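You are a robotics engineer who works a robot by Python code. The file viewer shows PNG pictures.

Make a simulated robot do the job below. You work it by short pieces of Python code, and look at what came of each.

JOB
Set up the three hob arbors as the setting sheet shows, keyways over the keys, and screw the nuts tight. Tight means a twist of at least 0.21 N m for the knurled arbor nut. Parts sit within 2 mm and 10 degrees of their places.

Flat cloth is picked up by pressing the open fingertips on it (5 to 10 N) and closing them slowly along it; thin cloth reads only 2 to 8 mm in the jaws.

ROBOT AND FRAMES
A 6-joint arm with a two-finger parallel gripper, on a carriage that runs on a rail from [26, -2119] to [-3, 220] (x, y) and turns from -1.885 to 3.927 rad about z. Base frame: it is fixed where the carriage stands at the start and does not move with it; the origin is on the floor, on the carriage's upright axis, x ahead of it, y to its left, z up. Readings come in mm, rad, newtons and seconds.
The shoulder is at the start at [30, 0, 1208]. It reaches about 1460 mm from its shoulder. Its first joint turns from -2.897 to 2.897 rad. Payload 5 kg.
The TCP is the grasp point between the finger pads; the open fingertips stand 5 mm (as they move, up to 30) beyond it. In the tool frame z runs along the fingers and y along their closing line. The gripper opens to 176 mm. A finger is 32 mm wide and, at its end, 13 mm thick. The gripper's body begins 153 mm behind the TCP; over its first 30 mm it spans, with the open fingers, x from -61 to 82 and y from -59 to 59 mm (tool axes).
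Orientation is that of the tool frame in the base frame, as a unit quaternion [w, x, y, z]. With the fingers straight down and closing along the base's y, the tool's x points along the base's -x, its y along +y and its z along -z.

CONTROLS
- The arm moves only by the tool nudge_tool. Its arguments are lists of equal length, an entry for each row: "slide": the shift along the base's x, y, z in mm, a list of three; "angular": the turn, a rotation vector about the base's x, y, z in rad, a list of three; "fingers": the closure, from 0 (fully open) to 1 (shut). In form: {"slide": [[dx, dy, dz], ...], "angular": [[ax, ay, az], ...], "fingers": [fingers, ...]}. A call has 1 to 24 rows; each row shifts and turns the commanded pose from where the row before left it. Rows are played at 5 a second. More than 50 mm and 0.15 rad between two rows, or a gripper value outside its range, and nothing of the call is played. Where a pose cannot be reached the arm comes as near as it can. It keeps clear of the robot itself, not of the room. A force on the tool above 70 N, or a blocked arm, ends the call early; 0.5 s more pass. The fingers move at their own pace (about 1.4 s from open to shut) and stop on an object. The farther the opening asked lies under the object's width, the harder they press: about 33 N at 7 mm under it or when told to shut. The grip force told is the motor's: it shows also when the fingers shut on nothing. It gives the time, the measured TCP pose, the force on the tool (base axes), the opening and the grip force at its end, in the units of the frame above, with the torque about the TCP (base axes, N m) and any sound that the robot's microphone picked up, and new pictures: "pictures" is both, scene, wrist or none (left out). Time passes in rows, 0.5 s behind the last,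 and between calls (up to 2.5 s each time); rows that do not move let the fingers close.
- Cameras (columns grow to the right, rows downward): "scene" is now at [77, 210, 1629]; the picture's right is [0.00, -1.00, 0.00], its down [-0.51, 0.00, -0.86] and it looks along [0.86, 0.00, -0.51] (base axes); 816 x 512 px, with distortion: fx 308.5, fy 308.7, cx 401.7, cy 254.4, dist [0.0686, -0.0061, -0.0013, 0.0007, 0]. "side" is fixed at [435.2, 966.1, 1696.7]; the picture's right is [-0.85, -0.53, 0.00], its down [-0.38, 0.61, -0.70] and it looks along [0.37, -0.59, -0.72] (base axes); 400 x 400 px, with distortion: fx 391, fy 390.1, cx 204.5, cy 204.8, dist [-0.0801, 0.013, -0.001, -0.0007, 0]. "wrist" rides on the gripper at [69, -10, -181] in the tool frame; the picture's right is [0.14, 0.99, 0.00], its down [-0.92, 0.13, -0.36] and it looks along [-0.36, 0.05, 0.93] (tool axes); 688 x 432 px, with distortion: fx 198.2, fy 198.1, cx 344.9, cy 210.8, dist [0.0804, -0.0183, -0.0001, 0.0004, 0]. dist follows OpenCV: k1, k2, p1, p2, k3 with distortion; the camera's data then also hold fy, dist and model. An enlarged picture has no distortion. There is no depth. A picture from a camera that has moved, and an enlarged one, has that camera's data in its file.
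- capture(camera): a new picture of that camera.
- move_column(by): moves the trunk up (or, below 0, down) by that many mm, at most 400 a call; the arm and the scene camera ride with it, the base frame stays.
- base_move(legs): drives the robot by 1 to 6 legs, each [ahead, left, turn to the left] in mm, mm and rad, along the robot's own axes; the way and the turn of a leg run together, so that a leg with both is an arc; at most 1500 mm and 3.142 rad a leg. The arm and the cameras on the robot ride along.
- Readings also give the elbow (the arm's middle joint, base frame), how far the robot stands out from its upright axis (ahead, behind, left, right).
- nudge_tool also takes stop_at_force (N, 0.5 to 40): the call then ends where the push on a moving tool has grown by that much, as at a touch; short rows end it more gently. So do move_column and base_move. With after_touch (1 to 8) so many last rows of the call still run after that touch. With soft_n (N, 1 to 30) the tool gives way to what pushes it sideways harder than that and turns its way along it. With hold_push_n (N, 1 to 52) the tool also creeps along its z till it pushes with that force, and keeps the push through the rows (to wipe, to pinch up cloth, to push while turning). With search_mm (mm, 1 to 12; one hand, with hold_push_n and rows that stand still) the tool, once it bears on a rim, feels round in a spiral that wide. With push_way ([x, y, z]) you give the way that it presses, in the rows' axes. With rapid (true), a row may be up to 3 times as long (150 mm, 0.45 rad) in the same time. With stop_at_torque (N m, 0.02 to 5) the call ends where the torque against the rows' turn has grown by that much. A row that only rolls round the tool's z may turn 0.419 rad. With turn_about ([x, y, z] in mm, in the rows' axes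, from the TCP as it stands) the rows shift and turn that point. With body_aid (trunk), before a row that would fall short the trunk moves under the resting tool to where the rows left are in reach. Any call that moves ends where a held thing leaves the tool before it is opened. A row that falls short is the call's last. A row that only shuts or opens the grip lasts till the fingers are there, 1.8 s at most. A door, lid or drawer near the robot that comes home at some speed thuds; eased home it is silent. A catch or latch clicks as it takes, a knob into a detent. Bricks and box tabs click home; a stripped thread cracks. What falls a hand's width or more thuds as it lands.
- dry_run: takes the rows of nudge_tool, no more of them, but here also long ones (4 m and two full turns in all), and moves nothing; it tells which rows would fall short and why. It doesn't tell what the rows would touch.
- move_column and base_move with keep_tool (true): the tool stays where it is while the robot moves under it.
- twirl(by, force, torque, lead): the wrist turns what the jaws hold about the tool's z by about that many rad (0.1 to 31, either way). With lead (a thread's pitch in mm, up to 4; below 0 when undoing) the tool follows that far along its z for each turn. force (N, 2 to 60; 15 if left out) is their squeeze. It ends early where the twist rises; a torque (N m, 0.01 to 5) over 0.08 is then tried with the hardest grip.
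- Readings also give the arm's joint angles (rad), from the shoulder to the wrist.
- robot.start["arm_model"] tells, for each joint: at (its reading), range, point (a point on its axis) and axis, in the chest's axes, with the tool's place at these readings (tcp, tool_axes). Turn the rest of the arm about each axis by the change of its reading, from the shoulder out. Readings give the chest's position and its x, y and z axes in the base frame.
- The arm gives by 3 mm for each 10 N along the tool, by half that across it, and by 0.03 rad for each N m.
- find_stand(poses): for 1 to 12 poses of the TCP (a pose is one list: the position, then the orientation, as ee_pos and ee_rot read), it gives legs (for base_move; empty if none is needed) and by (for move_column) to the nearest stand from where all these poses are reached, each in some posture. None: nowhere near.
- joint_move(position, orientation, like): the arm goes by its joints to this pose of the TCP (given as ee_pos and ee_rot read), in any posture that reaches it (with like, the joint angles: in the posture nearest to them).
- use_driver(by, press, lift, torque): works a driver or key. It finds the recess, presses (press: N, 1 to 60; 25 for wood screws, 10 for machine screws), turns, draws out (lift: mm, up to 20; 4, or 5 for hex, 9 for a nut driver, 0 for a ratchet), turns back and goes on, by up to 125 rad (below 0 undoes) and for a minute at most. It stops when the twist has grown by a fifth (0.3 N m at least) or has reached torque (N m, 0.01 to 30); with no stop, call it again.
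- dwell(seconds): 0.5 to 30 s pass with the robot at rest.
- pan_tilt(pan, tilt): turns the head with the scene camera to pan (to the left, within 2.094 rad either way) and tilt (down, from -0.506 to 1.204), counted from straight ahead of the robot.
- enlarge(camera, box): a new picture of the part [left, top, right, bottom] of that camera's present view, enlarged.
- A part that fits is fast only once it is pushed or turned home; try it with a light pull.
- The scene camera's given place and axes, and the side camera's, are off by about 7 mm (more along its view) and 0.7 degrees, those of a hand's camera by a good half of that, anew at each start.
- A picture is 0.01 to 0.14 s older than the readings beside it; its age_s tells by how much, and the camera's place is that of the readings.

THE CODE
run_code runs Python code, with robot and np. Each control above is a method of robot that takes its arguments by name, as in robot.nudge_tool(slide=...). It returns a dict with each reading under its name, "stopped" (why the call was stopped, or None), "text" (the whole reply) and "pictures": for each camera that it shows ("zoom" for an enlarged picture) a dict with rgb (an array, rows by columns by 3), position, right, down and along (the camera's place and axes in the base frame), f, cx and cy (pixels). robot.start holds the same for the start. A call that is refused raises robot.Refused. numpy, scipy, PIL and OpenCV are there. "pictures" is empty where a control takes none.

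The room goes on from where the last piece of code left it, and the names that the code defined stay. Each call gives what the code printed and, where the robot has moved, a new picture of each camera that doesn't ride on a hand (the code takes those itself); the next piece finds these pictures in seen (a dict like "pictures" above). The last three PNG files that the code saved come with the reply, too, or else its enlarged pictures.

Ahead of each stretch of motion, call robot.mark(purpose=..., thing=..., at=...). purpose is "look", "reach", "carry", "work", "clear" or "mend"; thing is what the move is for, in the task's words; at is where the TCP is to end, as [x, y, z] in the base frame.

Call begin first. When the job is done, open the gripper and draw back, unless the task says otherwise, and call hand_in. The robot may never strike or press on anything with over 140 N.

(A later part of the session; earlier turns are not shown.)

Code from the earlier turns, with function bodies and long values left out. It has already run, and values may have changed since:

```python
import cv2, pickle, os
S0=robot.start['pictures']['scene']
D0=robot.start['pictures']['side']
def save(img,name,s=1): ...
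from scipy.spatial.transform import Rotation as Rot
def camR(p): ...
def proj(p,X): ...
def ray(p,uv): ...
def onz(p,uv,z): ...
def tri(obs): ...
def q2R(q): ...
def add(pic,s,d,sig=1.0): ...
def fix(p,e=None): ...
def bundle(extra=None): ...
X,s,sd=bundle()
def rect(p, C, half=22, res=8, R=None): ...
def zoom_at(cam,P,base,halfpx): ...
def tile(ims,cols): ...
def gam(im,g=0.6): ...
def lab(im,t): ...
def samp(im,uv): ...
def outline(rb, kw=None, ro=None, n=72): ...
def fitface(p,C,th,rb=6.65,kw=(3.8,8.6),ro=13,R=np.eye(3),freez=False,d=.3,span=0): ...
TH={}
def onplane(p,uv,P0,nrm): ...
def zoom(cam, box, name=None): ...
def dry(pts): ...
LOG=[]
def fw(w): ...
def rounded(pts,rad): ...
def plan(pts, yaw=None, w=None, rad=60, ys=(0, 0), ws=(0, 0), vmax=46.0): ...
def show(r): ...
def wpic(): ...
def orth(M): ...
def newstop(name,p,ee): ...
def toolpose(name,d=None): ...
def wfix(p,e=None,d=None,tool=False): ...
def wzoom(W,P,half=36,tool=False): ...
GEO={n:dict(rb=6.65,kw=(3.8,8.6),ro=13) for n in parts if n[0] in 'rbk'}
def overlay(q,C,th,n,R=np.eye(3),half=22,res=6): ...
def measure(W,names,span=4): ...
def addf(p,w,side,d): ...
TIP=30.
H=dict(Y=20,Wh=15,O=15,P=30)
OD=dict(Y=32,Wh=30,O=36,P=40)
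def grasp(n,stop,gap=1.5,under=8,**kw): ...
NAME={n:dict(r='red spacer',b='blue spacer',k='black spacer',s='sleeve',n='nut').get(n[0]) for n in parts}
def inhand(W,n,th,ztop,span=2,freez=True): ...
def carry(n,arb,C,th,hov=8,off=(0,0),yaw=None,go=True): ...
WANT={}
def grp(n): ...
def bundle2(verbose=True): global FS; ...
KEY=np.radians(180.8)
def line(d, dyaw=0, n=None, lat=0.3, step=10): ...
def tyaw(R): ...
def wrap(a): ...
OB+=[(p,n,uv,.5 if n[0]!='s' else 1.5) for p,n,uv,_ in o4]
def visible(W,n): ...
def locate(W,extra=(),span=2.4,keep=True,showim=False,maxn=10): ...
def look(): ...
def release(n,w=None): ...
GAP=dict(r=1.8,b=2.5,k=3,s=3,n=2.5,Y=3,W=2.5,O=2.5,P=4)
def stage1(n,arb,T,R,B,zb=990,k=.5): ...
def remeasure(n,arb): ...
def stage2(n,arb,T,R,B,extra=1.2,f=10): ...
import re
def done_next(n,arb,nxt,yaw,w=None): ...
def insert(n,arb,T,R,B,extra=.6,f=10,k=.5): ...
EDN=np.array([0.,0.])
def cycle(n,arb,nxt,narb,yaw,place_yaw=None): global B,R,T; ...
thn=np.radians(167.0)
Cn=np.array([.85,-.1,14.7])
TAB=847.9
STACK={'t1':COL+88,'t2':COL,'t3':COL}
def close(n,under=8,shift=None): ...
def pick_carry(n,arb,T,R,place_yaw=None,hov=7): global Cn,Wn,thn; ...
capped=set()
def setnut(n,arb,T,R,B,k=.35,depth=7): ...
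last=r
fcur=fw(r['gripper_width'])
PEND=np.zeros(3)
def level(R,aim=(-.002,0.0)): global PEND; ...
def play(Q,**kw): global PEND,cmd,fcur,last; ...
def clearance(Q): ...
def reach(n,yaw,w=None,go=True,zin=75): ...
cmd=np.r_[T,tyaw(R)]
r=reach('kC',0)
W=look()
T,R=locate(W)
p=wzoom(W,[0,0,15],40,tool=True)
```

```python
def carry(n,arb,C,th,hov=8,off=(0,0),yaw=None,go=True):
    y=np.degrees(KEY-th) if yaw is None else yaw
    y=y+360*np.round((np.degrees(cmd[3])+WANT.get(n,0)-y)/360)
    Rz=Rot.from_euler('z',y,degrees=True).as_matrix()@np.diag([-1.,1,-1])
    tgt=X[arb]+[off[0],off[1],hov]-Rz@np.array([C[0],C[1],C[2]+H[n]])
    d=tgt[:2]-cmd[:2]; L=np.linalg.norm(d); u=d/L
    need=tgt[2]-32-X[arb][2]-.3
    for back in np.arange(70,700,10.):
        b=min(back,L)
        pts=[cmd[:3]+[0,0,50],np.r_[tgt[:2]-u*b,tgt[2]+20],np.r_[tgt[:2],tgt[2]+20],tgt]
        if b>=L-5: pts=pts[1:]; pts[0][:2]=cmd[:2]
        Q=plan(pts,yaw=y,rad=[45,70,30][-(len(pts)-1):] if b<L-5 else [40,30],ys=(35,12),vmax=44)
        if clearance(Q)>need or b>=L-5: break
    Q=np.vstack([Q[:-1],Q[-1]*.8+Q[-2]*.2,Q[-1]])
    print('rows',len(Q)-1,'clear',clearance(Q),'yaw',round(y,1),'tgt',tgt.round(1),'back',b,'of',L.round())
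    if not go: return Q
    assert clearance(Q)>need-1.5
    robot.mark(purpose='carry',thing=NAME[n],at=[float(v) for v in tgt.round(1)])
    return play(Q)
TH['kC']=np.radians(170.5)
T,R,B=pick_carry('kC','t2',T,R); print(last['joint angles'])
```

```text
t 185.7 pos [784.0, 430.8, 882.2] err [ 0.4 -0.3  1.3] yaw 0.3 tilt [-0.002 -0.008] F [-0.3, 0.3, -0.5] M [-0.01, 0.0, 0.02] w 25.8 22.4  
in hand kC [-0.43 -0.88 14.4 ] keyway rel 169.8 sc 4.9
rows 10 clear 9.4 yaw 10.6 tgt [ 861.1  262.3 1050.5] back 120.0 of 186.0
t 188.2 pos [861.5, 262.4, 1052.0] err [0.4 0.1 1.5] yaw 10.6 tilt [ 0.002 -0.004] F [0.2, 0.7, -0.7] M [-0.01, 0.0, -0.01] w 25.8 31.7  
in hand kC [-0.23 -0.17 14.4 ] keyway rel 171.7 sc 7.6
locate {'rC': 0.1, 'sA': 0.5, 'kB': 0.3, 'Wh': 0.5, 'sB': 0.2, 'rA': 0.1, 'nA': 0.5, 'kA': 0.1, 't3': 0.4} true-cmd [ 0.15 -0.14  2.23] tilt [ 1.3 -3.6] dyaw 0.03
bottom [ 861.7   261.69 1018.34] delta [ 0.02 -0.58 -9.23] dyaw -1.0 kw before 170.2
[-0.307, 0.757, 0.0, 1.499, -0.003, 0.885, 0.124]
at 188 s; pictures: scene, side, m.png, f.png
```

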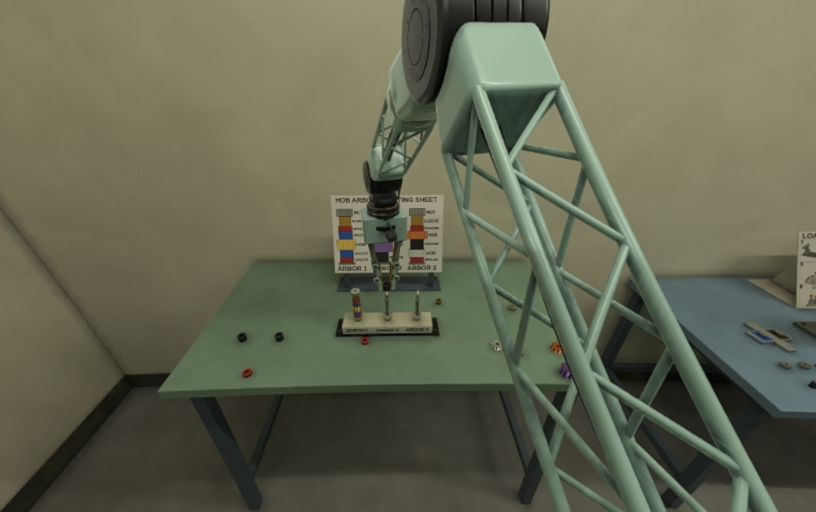

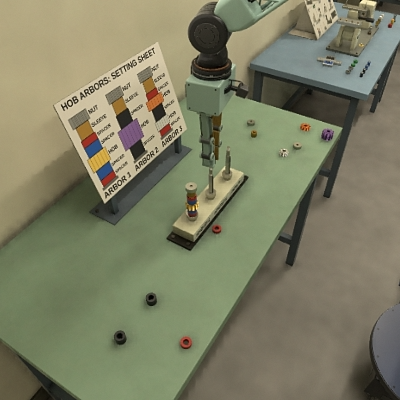

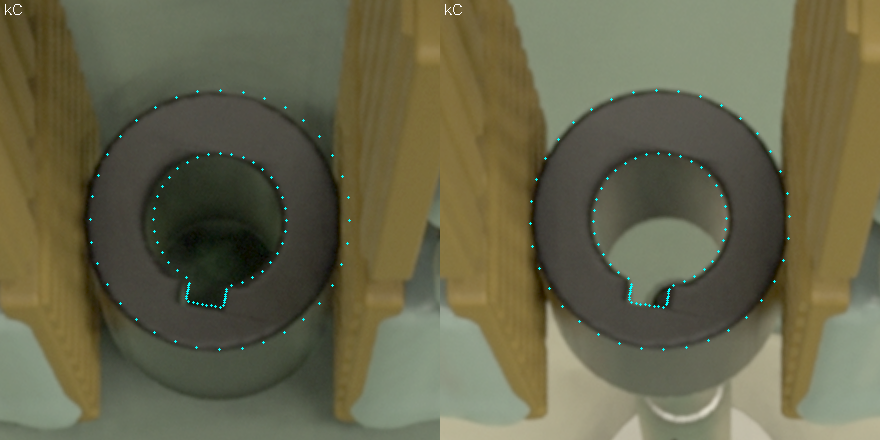

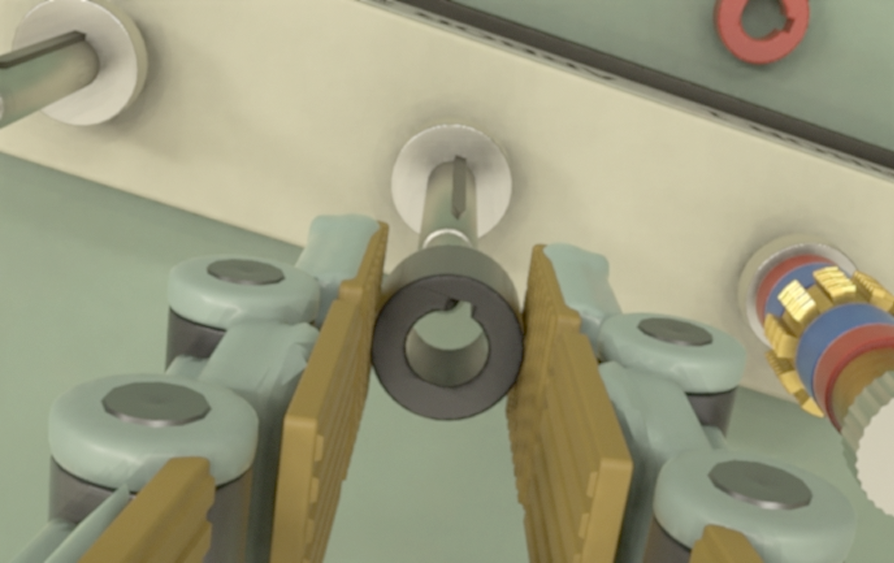

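```python
def insert(n,arb,T,R,B,extra=.5,f=10,k=.45):
    d=X[arb]-B; e=(T-cmd[:3]); d[:2]+=(e[:2]-EDN)*k
    d[2]=STACK[arb]-B[2]-extra+(e[2]-1.6)
    dy=wrap(KEY-thn-tyaw(R)) if GEO[n]['kw'] else 0
    robot.mark(purpose='carry',thing=NAME[n],at=[float(v) for v in (cmd[:3]+d).round(1)])
    r=play(line(d,dy,lat=4),stop_at_force=f)
    W=look(); T,R=locate(W,[t for t in('t1','t2','t3') if t!=arb and t not in capped])
    B=T+R@(Cn+[0,0,H[n]]); print('bottom',B.round(2),'off axis',(B-X[arb])[:2].round(2),'above seat %.2f'%(B[2]-STACK[arb]))
    if r['stopped']: cmd[2]=T[2]-.3
    p=wzoom(W,[0,0,20],40,tool=True); save(gam(p['rgb']),'f.png',1.3)
    return T,R,B,r
Cn=np.array([-.25,-.1,14.4]); B=T+R@(Cn+[0,0,20]); EDN=np.array([0,-.3])
KEY=np.radians(180.72)
cycle('kC','t2','P','t2',-50.5)
```

```text
t 192.8 pos [861.9, 261.1, 944.8] err [ 0.6 -0.4  3. ] yaw 9.6 tilt [ 0.002 -0.004] F [2.1, 2.2, 2.4] M [0.03, -0.09, 0.0] w 25.8 31.7  
locate {'rC': 0.5, 'sA': 0.3, 'kB': 0.2, 't3': 0.1} true-cmd [ 0.07 -0.57  2.32] tilt [ 1.1 -3. ] dyaw 0.09
bottom [861.7  260.77 909.72] off axis [-0.02 -0.34] above seat 0.22
t 193.8 pos [861.9, 261.0, 944.8] err [ 0.6 -0.5  3. ] yaw 9.6 tilt [ 0.    -0.004] F [0.0, -0.6, -0.1] M [-0.01, 0.02, 0.0] w 43.7 0.0  
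rows 20 clear 15.8 fwd 60.0
t 198.2 pos [682.1, -265.8, 882.5] err [0.8 1.1 0.6] yaw -50.7 tilt [-0.006  0.001] F [0.0, -0.5, 0.3] M [0.0, 0.03, 0.02] w 62.3 0.1  
locate {'P': 0.4, 'nB': 0.6, 'Wh': 0.5, 'sB': 0.5} true-cmd [-0.23  0.52 -0.45] tilt [-6.2 -0.6] dyaw -0.14
part in tool [-1.02 -0.51  3.65] tip gap 3.5
t 198.9 pos [682.0, -265.8, 882.6] err [0.7 1.1 0.7] yaw -50.1 tilt [-0.004 -0.   ] F [-0.4, -0.4, 0.2] M [0.09, -0.03, -0.02] w 40.9 27.1  
in hand P [-1.02 -0.1   3.65] keyway rel 171.1 sc 9.1
rows 17 clear 8.7 yaw 9.6 tgt [ 860.7  261.4 1049.8] back 70.0 of 558.0
t 202.7 pos [861.5, 259.2, 1051.0] err [ 0.8 -2.2  1.2] yaw 9.6 tilt [ 0.002 -0.002] F [-0.2, -0.4, -2.0] M [-0.02, -0.02, -0.01] w 40.9 27.8  
in hand P [-1.03 -0.16  3.65] keyway rel 169.7 sc 6.3
locate {'rC': 0.4, 'kB': 0.4, 'Wh': 0.8, 'sB': 0.1, 'rA': 0.4, 'nA': 0.8, 'kA': 0.2, 't3': 0.3} true-cmd [ 0.16 -1.43  0.37] tilt [ 1.2 -0.8] dyaw 0.06
bottom [ 861.93  260.02 1016.48] delta [-0.21  1.09 -7.37] dyaw 0.9 kw before 171.2
at 203 s; pictures: scene, side, seat.png, m.png, f.png
```

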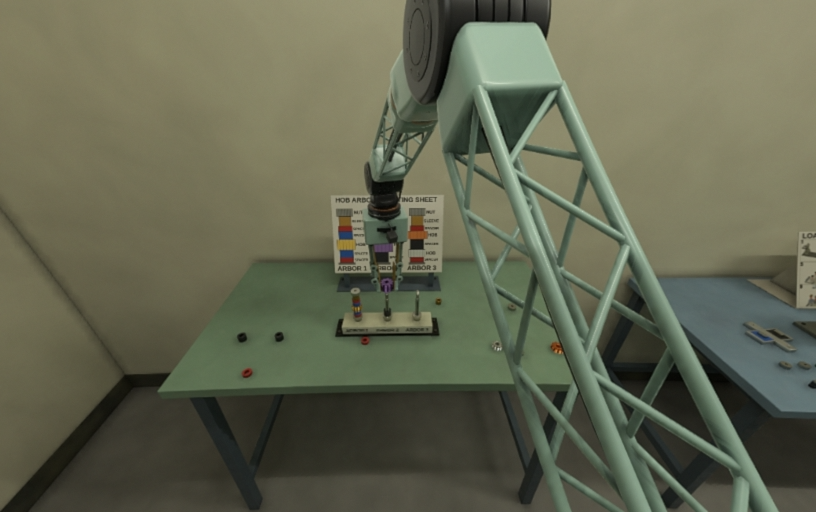

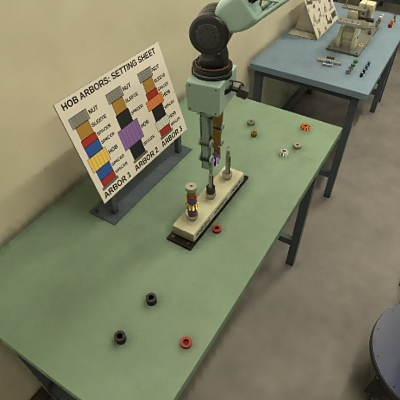

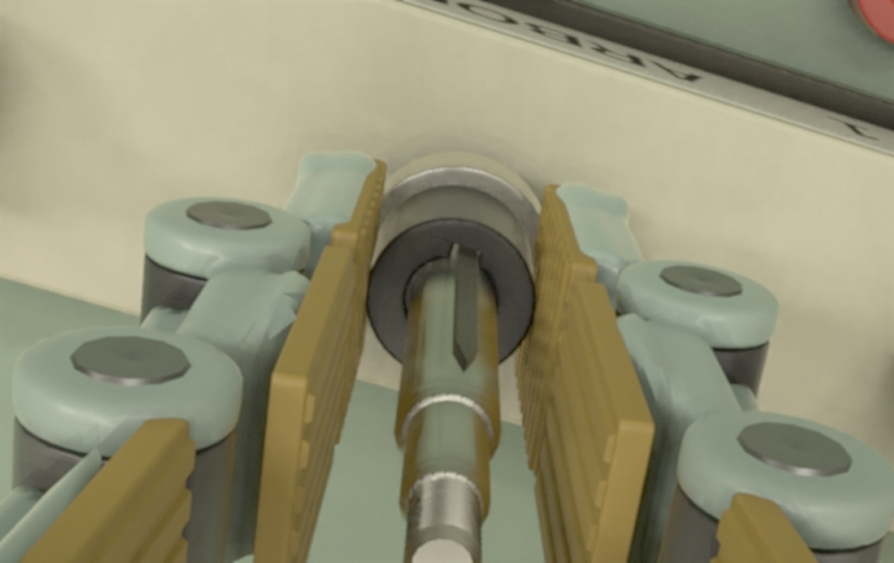

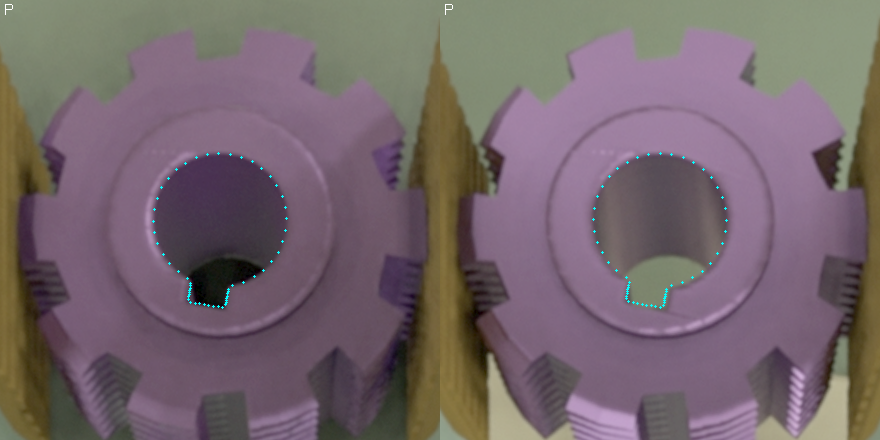

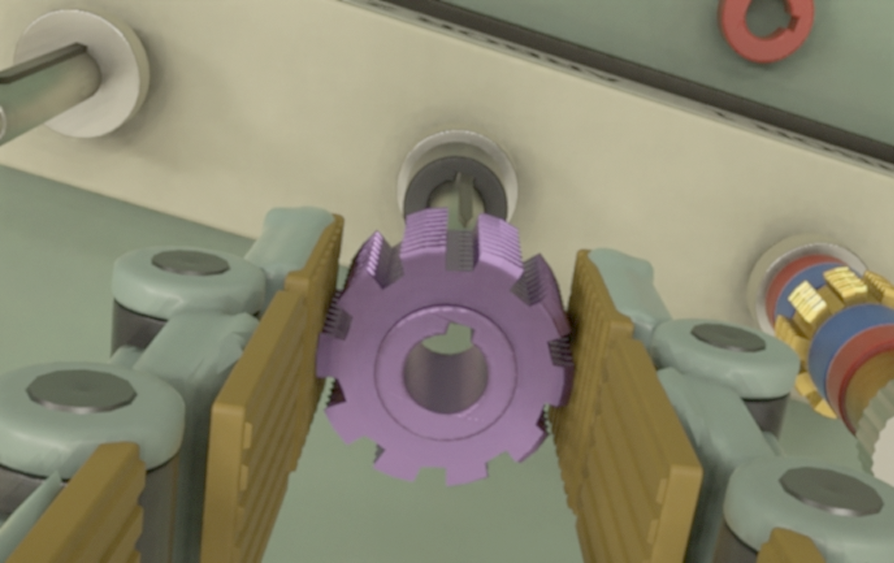

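```python
cycle('P','t2','kB','t2',-70)
```

```text
t 206.6 pos [861.1, 260.7, 963.9] err [ 0.5 -1.3  2.8] yaw 10.7 tilt [0.002 0.   ] F [-1.0, -1.4, 0.8] M [0.0, -0.02, -0.03] w 40.9 28.0  
locate {'rC': 0.3, 'kB': 0.2, 'kA': 0.2, 't3': 0.1} true-cmd [ 0.29 -0.79  2.37] tilt [ 1.2 -1.5] dyaw 0.12
bottom [861.93 261.24 929.77] off axis [0.2  0.12] above seat 0.27
t 207.4 pos [861.8, 261.7, 962.3] err [ 1.2 -0.3  1.2] yaw 10.7 tilt [0.002 0.   ] F [0.1, -0.4, -0.3] M [-0.05, 0.02, 0.01] w 58.5 0.1  
rows 16 clear 9.7 fwd 130.0
t 210.9 pos [815.1, 616.1, 882.8] err [ 0.9 -0.7  1.9] yaw -69.8 tilt [-0.001 -0.004] F [0.0, -0.4, -0.5] M [-0.05, 0.02, 0.01] w 48.5 0.0  
locate {'kB': 0.4, 'kA': 0.3, 'rA': 0.3} true-cmd [ 0.23 -0.57  1.83] tilt [-3.  -3.6] dyaw 0.20
part in tool [ 0.09 -0.16 14.85] tip gap 4.8
t 212.2 pos [815.3, 616.1, 882.7] err [ 1.1 -0.7  1.8] yaw -69.8 tilt [ 0.    -0.003] F [-0.2, -0.3, 1.2] M [0.01, 0.02, 0.0] w 25.7 32.0  
in hand kB [ 0.13 -0.03 14.85] keyway rel 166.4 sc 6.4
rows 15 clear 9.8 yaw 19.2 tgt [ 861.8  261.6 1050.9] back 160.0 of 358.0
t 215.6 pos [863.2, 259.1, 1052.6] err [ 1.4 -2.5  1.7] yaw 19.2 tilt [-0.008 -0.003] F [0.0, -0.2, -1.0] M [0.01, -0.03, -0.02] w 25.7 32.7  
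in hand kB [ 0.19 -0.1  14.85] keyway rel 165.3 sc 7.3
locate {'rC': 0.1, 'sA': 0.5, 'sB': 0.4, 'rA': 0.5, 'nA': 0.3, 'kA': 0.3, 't3': 0.2} true-cmd [ 1.2  -1.06  0.55] tilt [-4.7 -3. ] dyaw 0.09
bottom [ 862.74  260.3  1016.65] delta [-1.02  0.82 -7.55] dyaw -2.6 kw before 161.5
at 216 s; pictures: scene, side, seat.png, m.png, f.png
```

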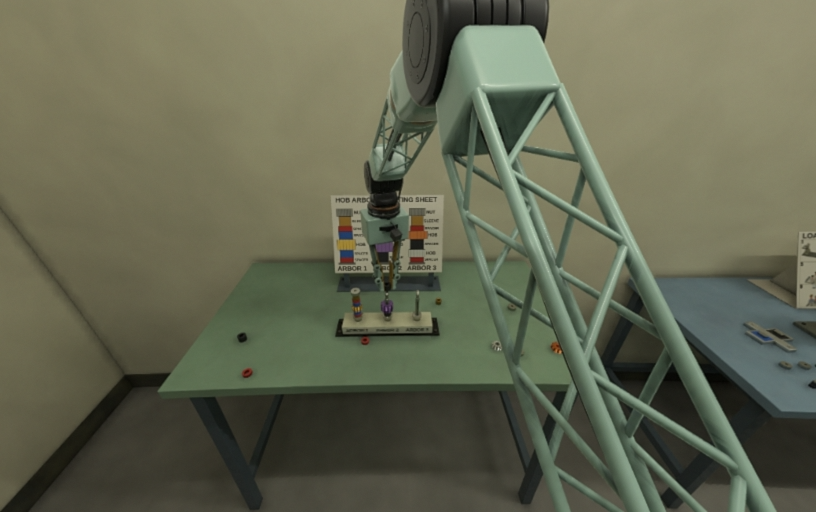

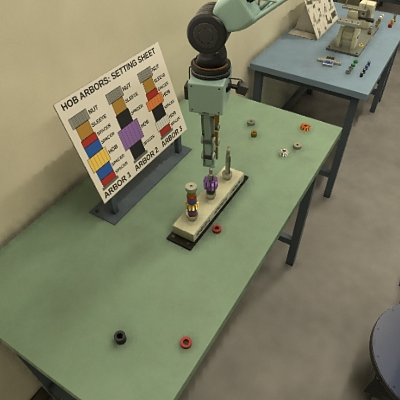

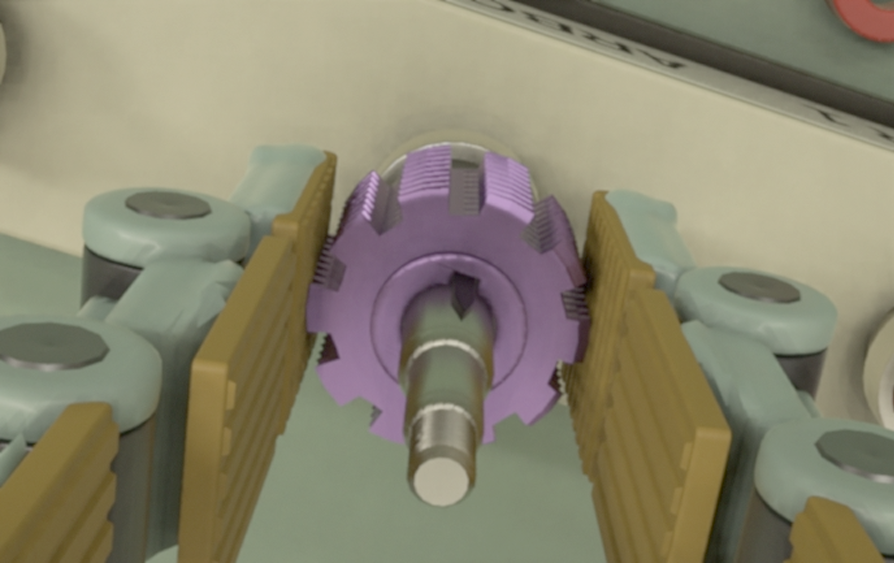

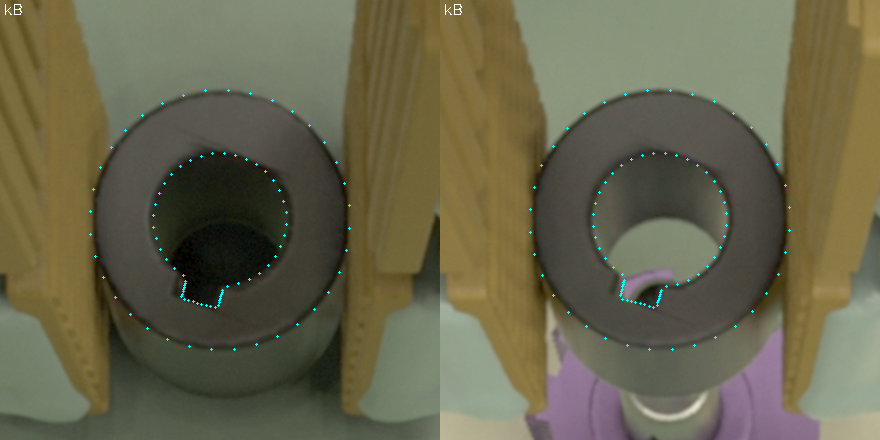

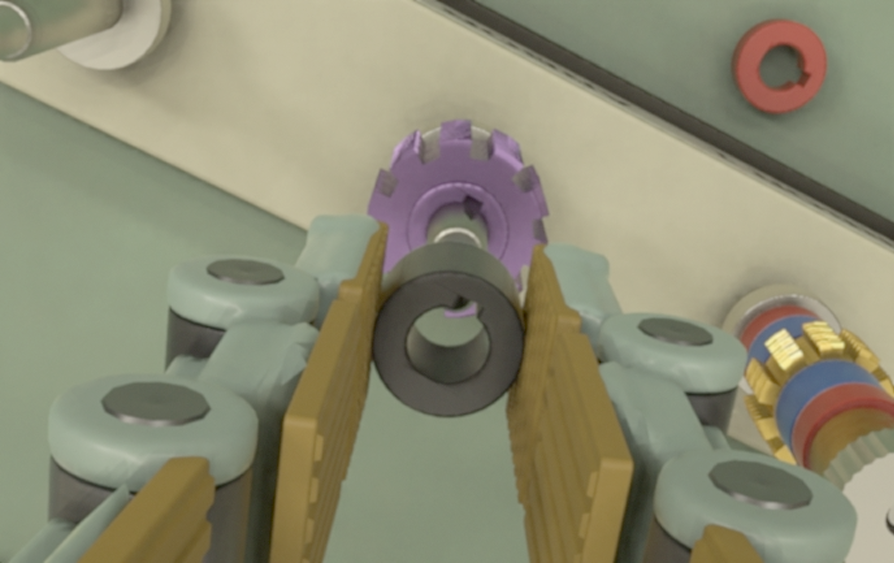

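```python
thn=np.radians(163.0); EDN=np.array([.2,-.6])
cycle('kB','t2','sA','t2',10,place_yaw=10)
```

```text
t 218.2 pos [862.6, 262.4, 994.2] err [1.3 0.2 2. ] yaw 17.7 tilt [ 0.005 -0.003] F [-0.6, -1.1, 4.2] M [0.03, 0.04, -0.01] w 25.7 32.3  
locate {'rC': 0.2, 'sA': 0.5, 'sB': 0.3, 'rA': 0.3, 'kA': 0.3, 't3': 0.1} true-cmd [ 0.26 -0.58  2.22] tilt [ 3.9 -4.1] dyaw 0.14
bottom [861.53 261.35 959.62] off axis [-0.19  0.24] above seat 0.12
t 219.0 pos [861.3, 262.0, 993.7] err [ 0.  -0.2  1.5] yaw 17.7 tilt [ 0.005 -0.003] F [0.3, -0.1, 0.0] M [-0.07, -0.02, -0.02] w 44.0 0.1  
rows 12 clear 14.1 fwd 60.0
t 221.8 pos [989.6, 73.2, 882.6] err [0.1 0.4 1.7] yaw 10.2 tilt [ 0.002 -0.004] F [0.1, -0.1, -0.1] M [-0.05, 0.0, 0.02] w 44.0 0.2  
locate {'sA': 1.1, 'sB': 0.7, 'nA': 0.2} true-cmd [0.21 1.03 1.73] tilt [ 0.3 -4.6] dyaw 0.18
part in tool [ 0.48 -1.49 17.41] tip gap 4.7
t 222.6 pos [989.7, 73.5, 882.4] err [0.2 0.7 1.5] yaw 10.2 tilt [ 0.002 -0.004] F [0.6, 1.1, 1.1] M [0.05, 0.01, 0.0] w 21.2 22.0  
in hand sA [ 0.95 -0.22 16.71] keyway rel -7.6 sc 6.1
rows 11 clear 9.7 yaw 10.0 tgt [ 862.6  261.9 1050.8] back 70.0 of 228.0
t 225.1 pos [864.6, 262.2, 1052.3] err [2.  0.3 1.5] yaw 10.2 tilt [ 0.002 -0.004] F [-0.7, 0.1, -1.4] M [0.06, -0.04, 0.01] w 21.2 32.4  
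in hand sA [ 0.92 -0.22 16.71] keyway rel -7.1 sc 6.9
locate {'rC': 0.4, 'Wh': 0.9, 'sB': 0.1, 'rA': 0.4, 'nA': 0.8, 'kA': 0.4, 't3': 0.4} true-cmd [ 1.04 -0.36  0.66] tilt [-0.9 -3.4] dyaw 0.14
bottom [ 862.75  261.04 1016.77] delta [-1.03  0.07 -7.67] dyaw 178.8 kw before -10.2
at 225 s; pictures: scene, side, seat.png, m.png, f.png
```

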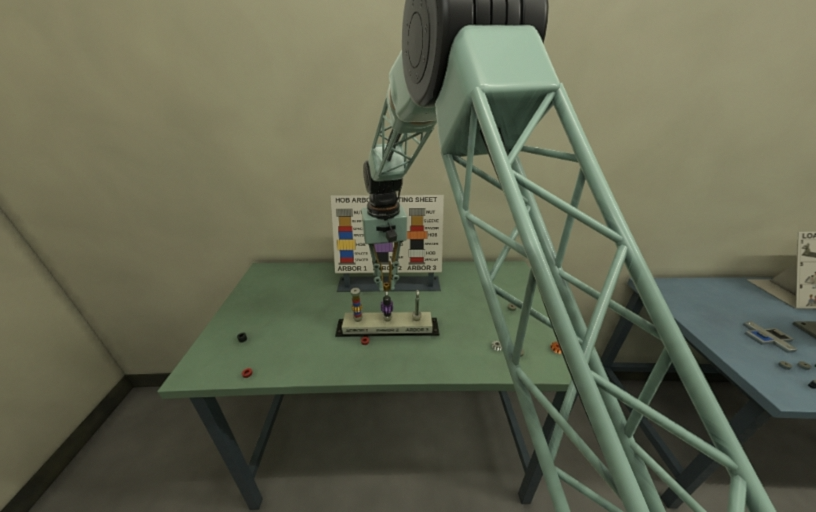

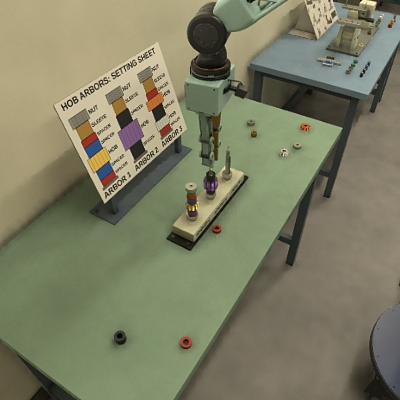

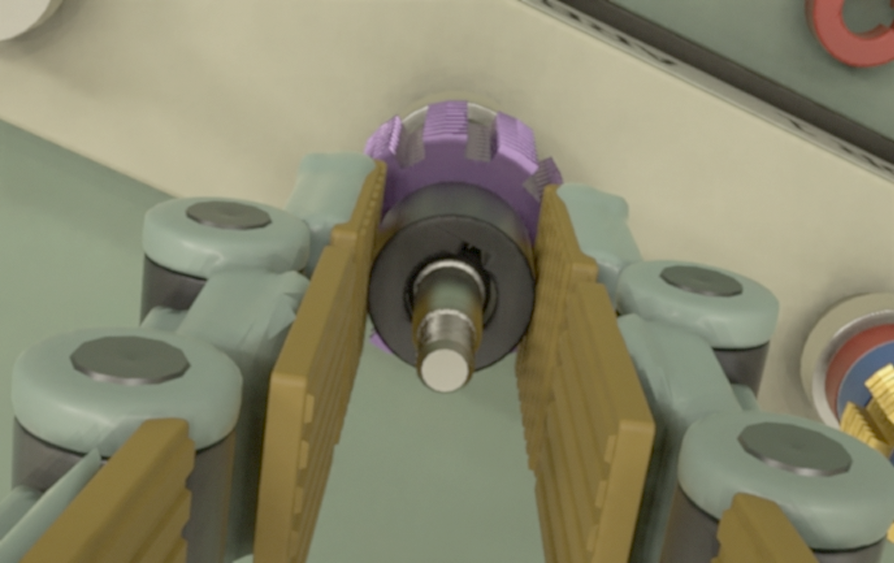

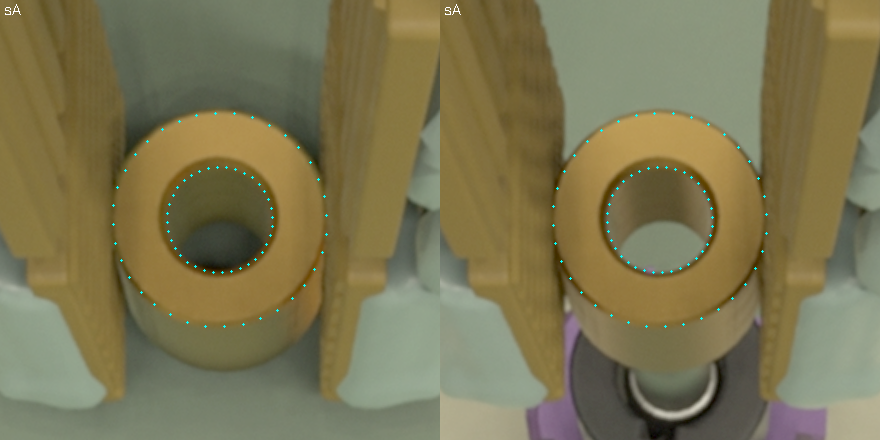

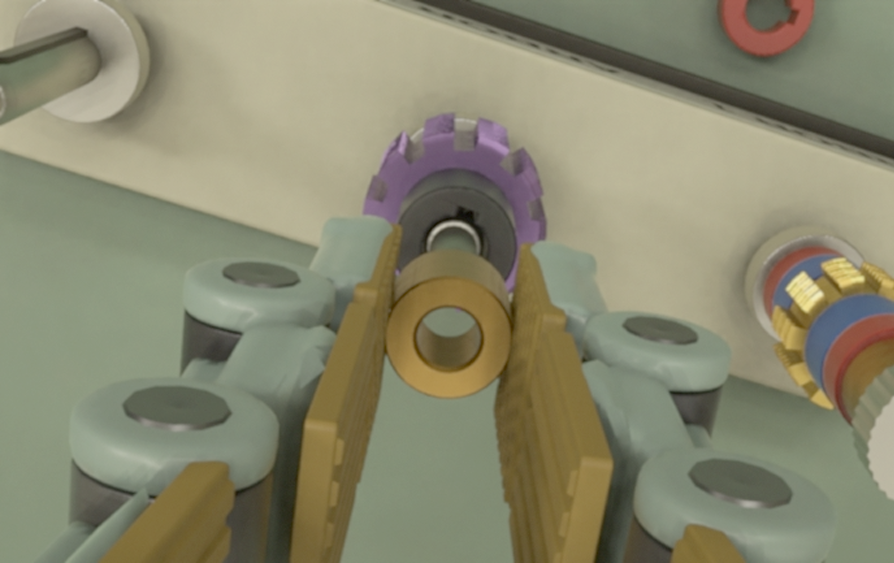

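```python
Cn=np.array([.72,-.15,16.7]); B=T+R@(Cn+[0,0,18])
T,R,B,r=insert('sA','t2',T,R,B); os.replace('f.png','seat.png')
if abs(B[2]-STACK['t2'])<1.3:
    release('sA'); STACK['t2']+=18
    PEND=np.cross([0,-.003,-1.],[0,0,-1.])
    r=reach('nB',45)
    W=look(); T,R=locate(W); Pt=R.T@(X['nB']-T); print('part in tool',Pt.round(2),'tip gap %.1f'%(T[2]-30-TAB))
    if abs(Pt[0])<3 and abs(Pt[1])<3 and not last['stopped']:
        T,R,B=pick_carry('nB','t2',T,R,place_yaw=45,hov=6)
```

```text
t 227.0 pos [861.4, 261.6, 1014.6] err [-0.4 -0.4  2.5] yaw 10.2 tilt [ 0.004 -0.004] F [-0.5, -0.1, 4.8] M [0.03, 0.03, -0.04] w 21.2 31.6  
locate {'rC': 0.3, 'Wh': 0.8, 'sB': 0.4, 'rA': 0.4, 'nA': 1.1, 'kA': 0.3, 't3': 0.2} true-cmd [ 0.11 -0.63  2.58] tilt [ 1.6 -3.4] dyaw 0.15
bottom [861.26 260.95 979.98] off axis [-0.46 -0.16] above seat 0.48
t 228.2 pos [861.4, 261.6, 1014.6] err [-0.4 -0.4  2.5] yaw 10.2 tilt [ 0.002 -0.004] F [-1.1, 0.6, 0.1] M [-0.01, -0.04, 0.0] w 39.7 0.1  
rows 16 clear 8.8 fwd 60.0
t 231.9 pos [752.0, -152.1, 880.6] err [-0.2 -0.8  0.2] yaw 45.2 tilt [0.001 0.003] F [-0.3, 0.4, -1.0] M [0.02, 0.0, 0.02] w 51.5 0.1  
locate {'nB': 0.4, 'O': 0.3} true-cmd [0.45 0.16 0.53] tilt [0.3 1.9] dyaw 0.05
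part in tool [ 0.88 -0.23 19.02] tip gap 3.0
t 233.5 pos [752.0, -152.3, 880.9] err [ 0.2 -0.2  0.5] yaw 45.2 tilt [0.001 0.003] F [0.4, 0.2, -0.3] M [0.0, 0.02, -0.01] w 30.1 31.8  
in hand nB [ 0.29 -0.04 19.02] keyway rel -45.9 sc 9.0
rows 15 clear 7.0 yaw 45.0 tgt [ 861.9  261.7 1048.1] back 80.0 of 428.0
t 237.0 pos [861.2, 261.7, 1048.8] err [-0.7 -0.   0.7] yaw 45.2 tilt [0.001 0.003] F [0.4, -1.0, -1.3] M [0.03, -0.04, -0.02] w 30.1 31.8  
in hand nB [ 0.27 -0.04 19.02] keyway rel -45.6 sc 8.5
locate {'rC': 0.2, 'rA': 0.1, 't3': 0.1} true-cmd [-1.17 -0.57  0.54] tilt [-0.4 -0.3] dyaw 0.10
bottom [ 860.55  260.95 1015.65] delta [ 1.17  0.17 -6.54] dyaw -179.0 kw before -45.0
at 237 s; pictures: scene, side, seat.png, m.png, f.png
```

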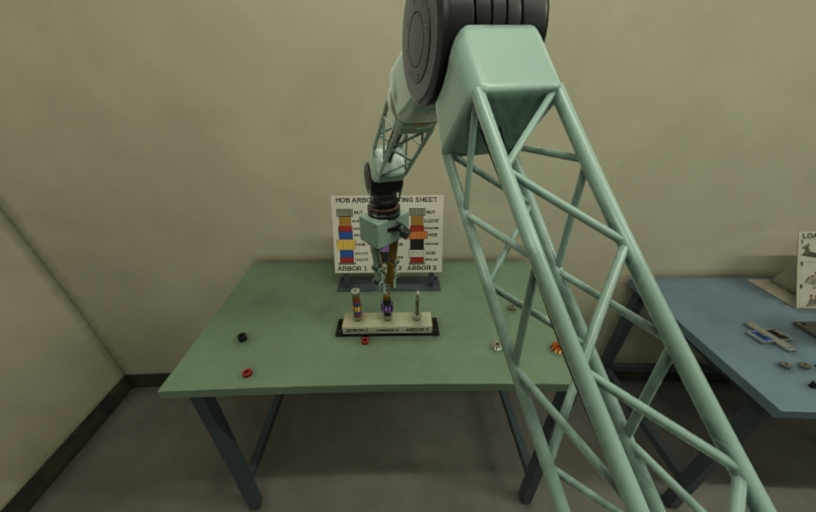

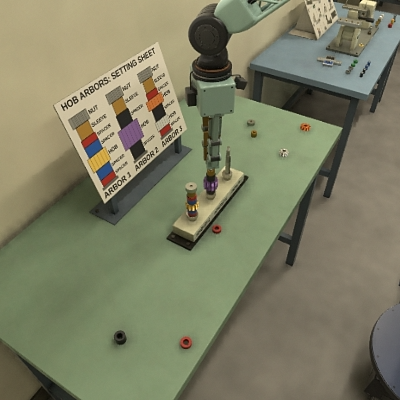

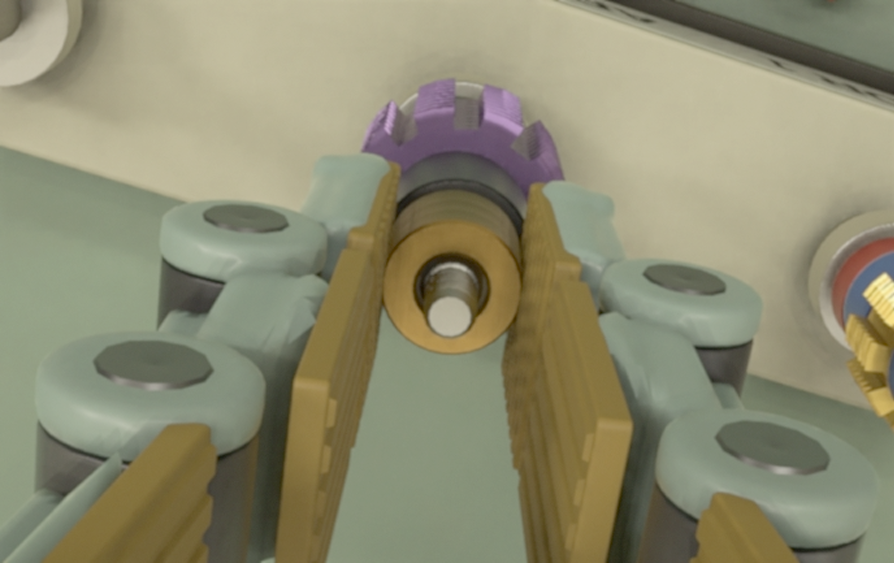

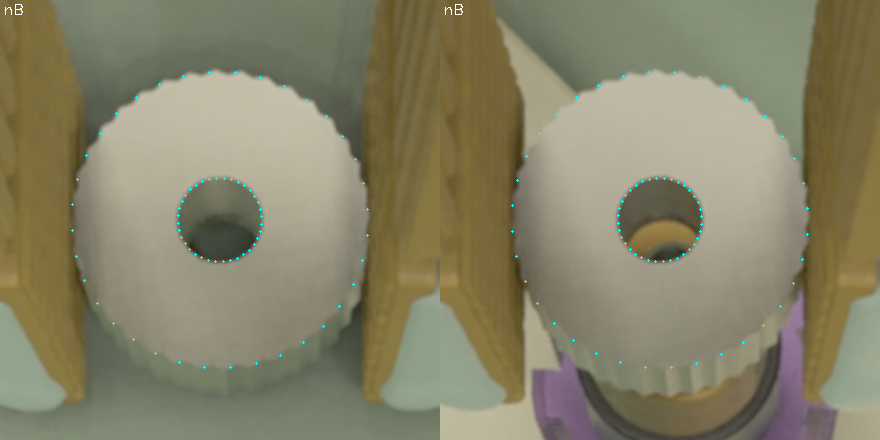

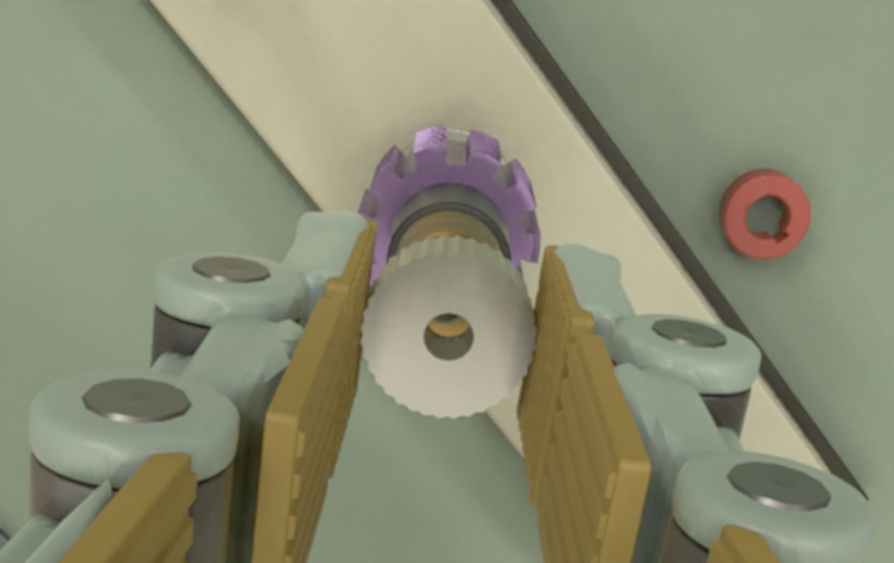

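```python
T,R,B,r=setnut('nB','t2',T,R,B,k=.2,depth=7.5)
```

```text
t 239.5 pos [862.0, 260.6, 1036.6] err [-0.9 -1.3  0. ] yaw 45.2 tilt [0.001 0.003] F [0.5, -0.8, -0.4] M [0.03, 0.02, 0.0] w 30.1 32.2 STOP stopped in row 9: the force on the tool changed by as much as was asked; the commanded pose now lies on the row's line, as far along as the tool got 
locate {'rA': 0.1, 't3': 0.1} true-cmd [-1.03 -0.64 -0.64] tilt [0.9 1.9] dyaw 0.14
in hand nB [ 0.5  -0.06 19.02] keyway rel -0.5 sc 8.1
bottom [ 861.56  260.9  1002.94] off axis [-0.16 -0.21 -6.17]
at 239 s; pictures: scene, side, f.png, d.png
```

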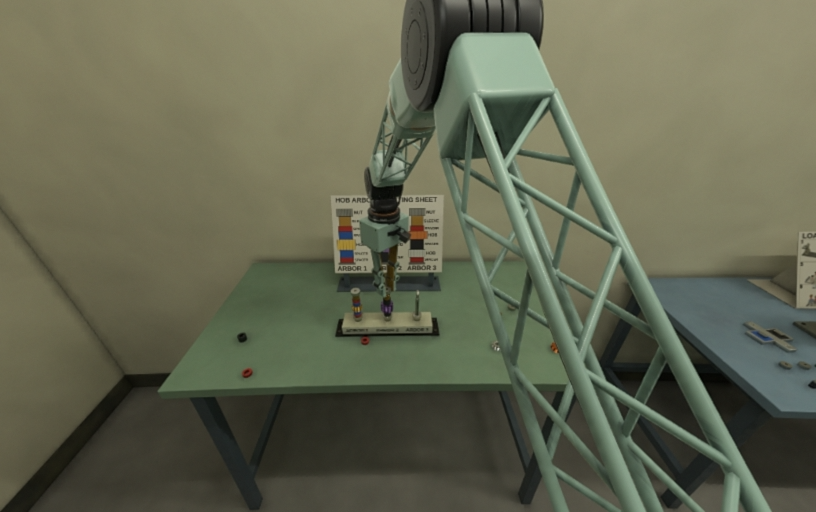

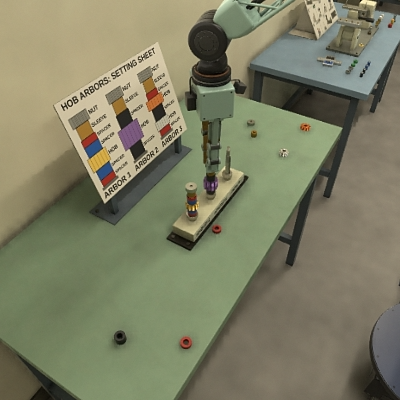

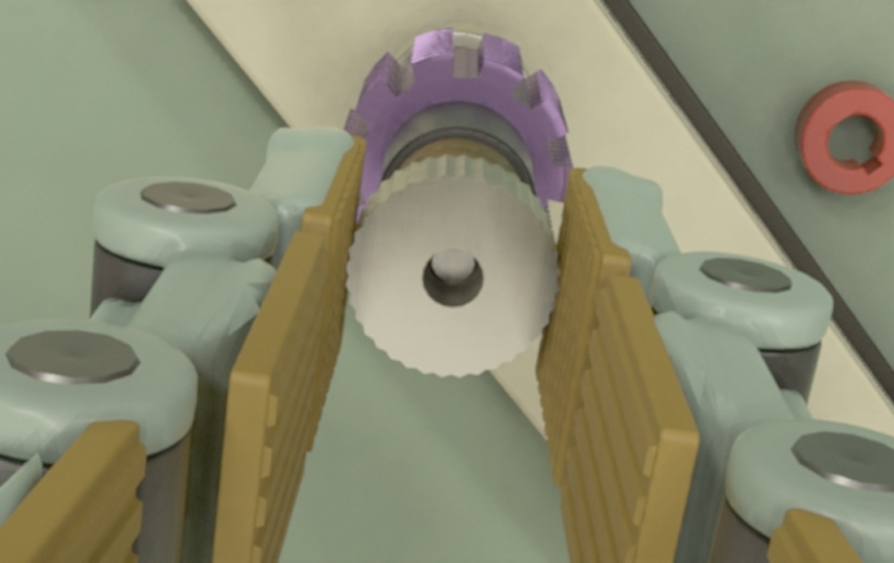

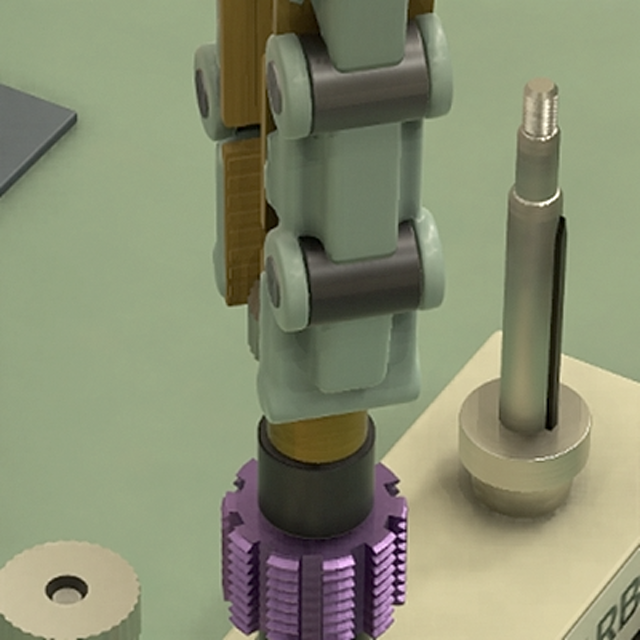

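```python
def screw(arb):
    global last,cmd,fcur,W
    robot.mark(purpose='work',thing='nut',at=[float(v) for v in np.r_[X[arb][:2],cmd[2]-5.2].round(1)])
    for i in range(2):
        r=robot.twirl(by=31 if i==0 else 12,force=15,torque=0.32,lead=1.25); last=r
        print([l for l in r['text'].split('\n') if l.split(':')[0] not in('elbow','stands out','chest position','chest axes','head pan, tilt','robot x, y, heading','trunk travel left (down, up)')])
        if r['stopped']: break
    cmd=np.r_[r['ee_pos'],tyaw(q2R(r['ee_rot']))]; fcur=fw(r['gripper_width'])
    W=look()
    p=wzoom(W,[0,0,20],40,tool=True); save(gam(p['rgb']),'f.png',1.3)
    p=zoom_at('side',X[arb],D0,25); save(gam(p['rgb'],.8),'d.png',1.6)
    p=zoom_at('scene',X[arb]-[0,0,30],S0,30); save(gam(p['rgb'],.8),'s.png',1.2)
    return r
r=screw('t2')
```

```text
['clock: 298.3', 'ee_pos: [862.3, 261.5, 1033.1]', 'ee_rot: [0.006, 0.926, 0.379, -0.001]', 'ft_force: [-0.9, 0.5, 0.5]', 'mean force: [-0.05, -0.11, -0.71]', 'moment: [0.0, -0.02, -0.01]', 'gripper_width: 44.7', 'finger_force: 0.1', 'joint angles: [-0.307, 0.777, 0.0, 1.508, -0.012, 0.859, 2.681]', 'fingers rolled: 18.85', 'strokes: 7']
['clock: 339.3', 'ee_pos: [862.4, 260.4, 1032.5]', 'ee_rot: [-0.003, -0.536, 0.844, -0.004]', 'ft_force: [-0.2, -0.4, 0.3]', 'mean force: [-0.1, -0.06, -0.1]', 'moment: [-0.01, 0.05, 0.0]', 'gripper_width: 45.0', 'finger_force: 0.0', 'joint angles: [-0.307, 0.778, 0.0, 1.506, -0.012, 0.859, -0.815]', 'fingers rolled: 6.632', 'strokes: 5', 'stopped: the twist at the wrist rose to the torque asked for']
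at 339 s; pictures: scene, side, f.png, d.png, s.png
```

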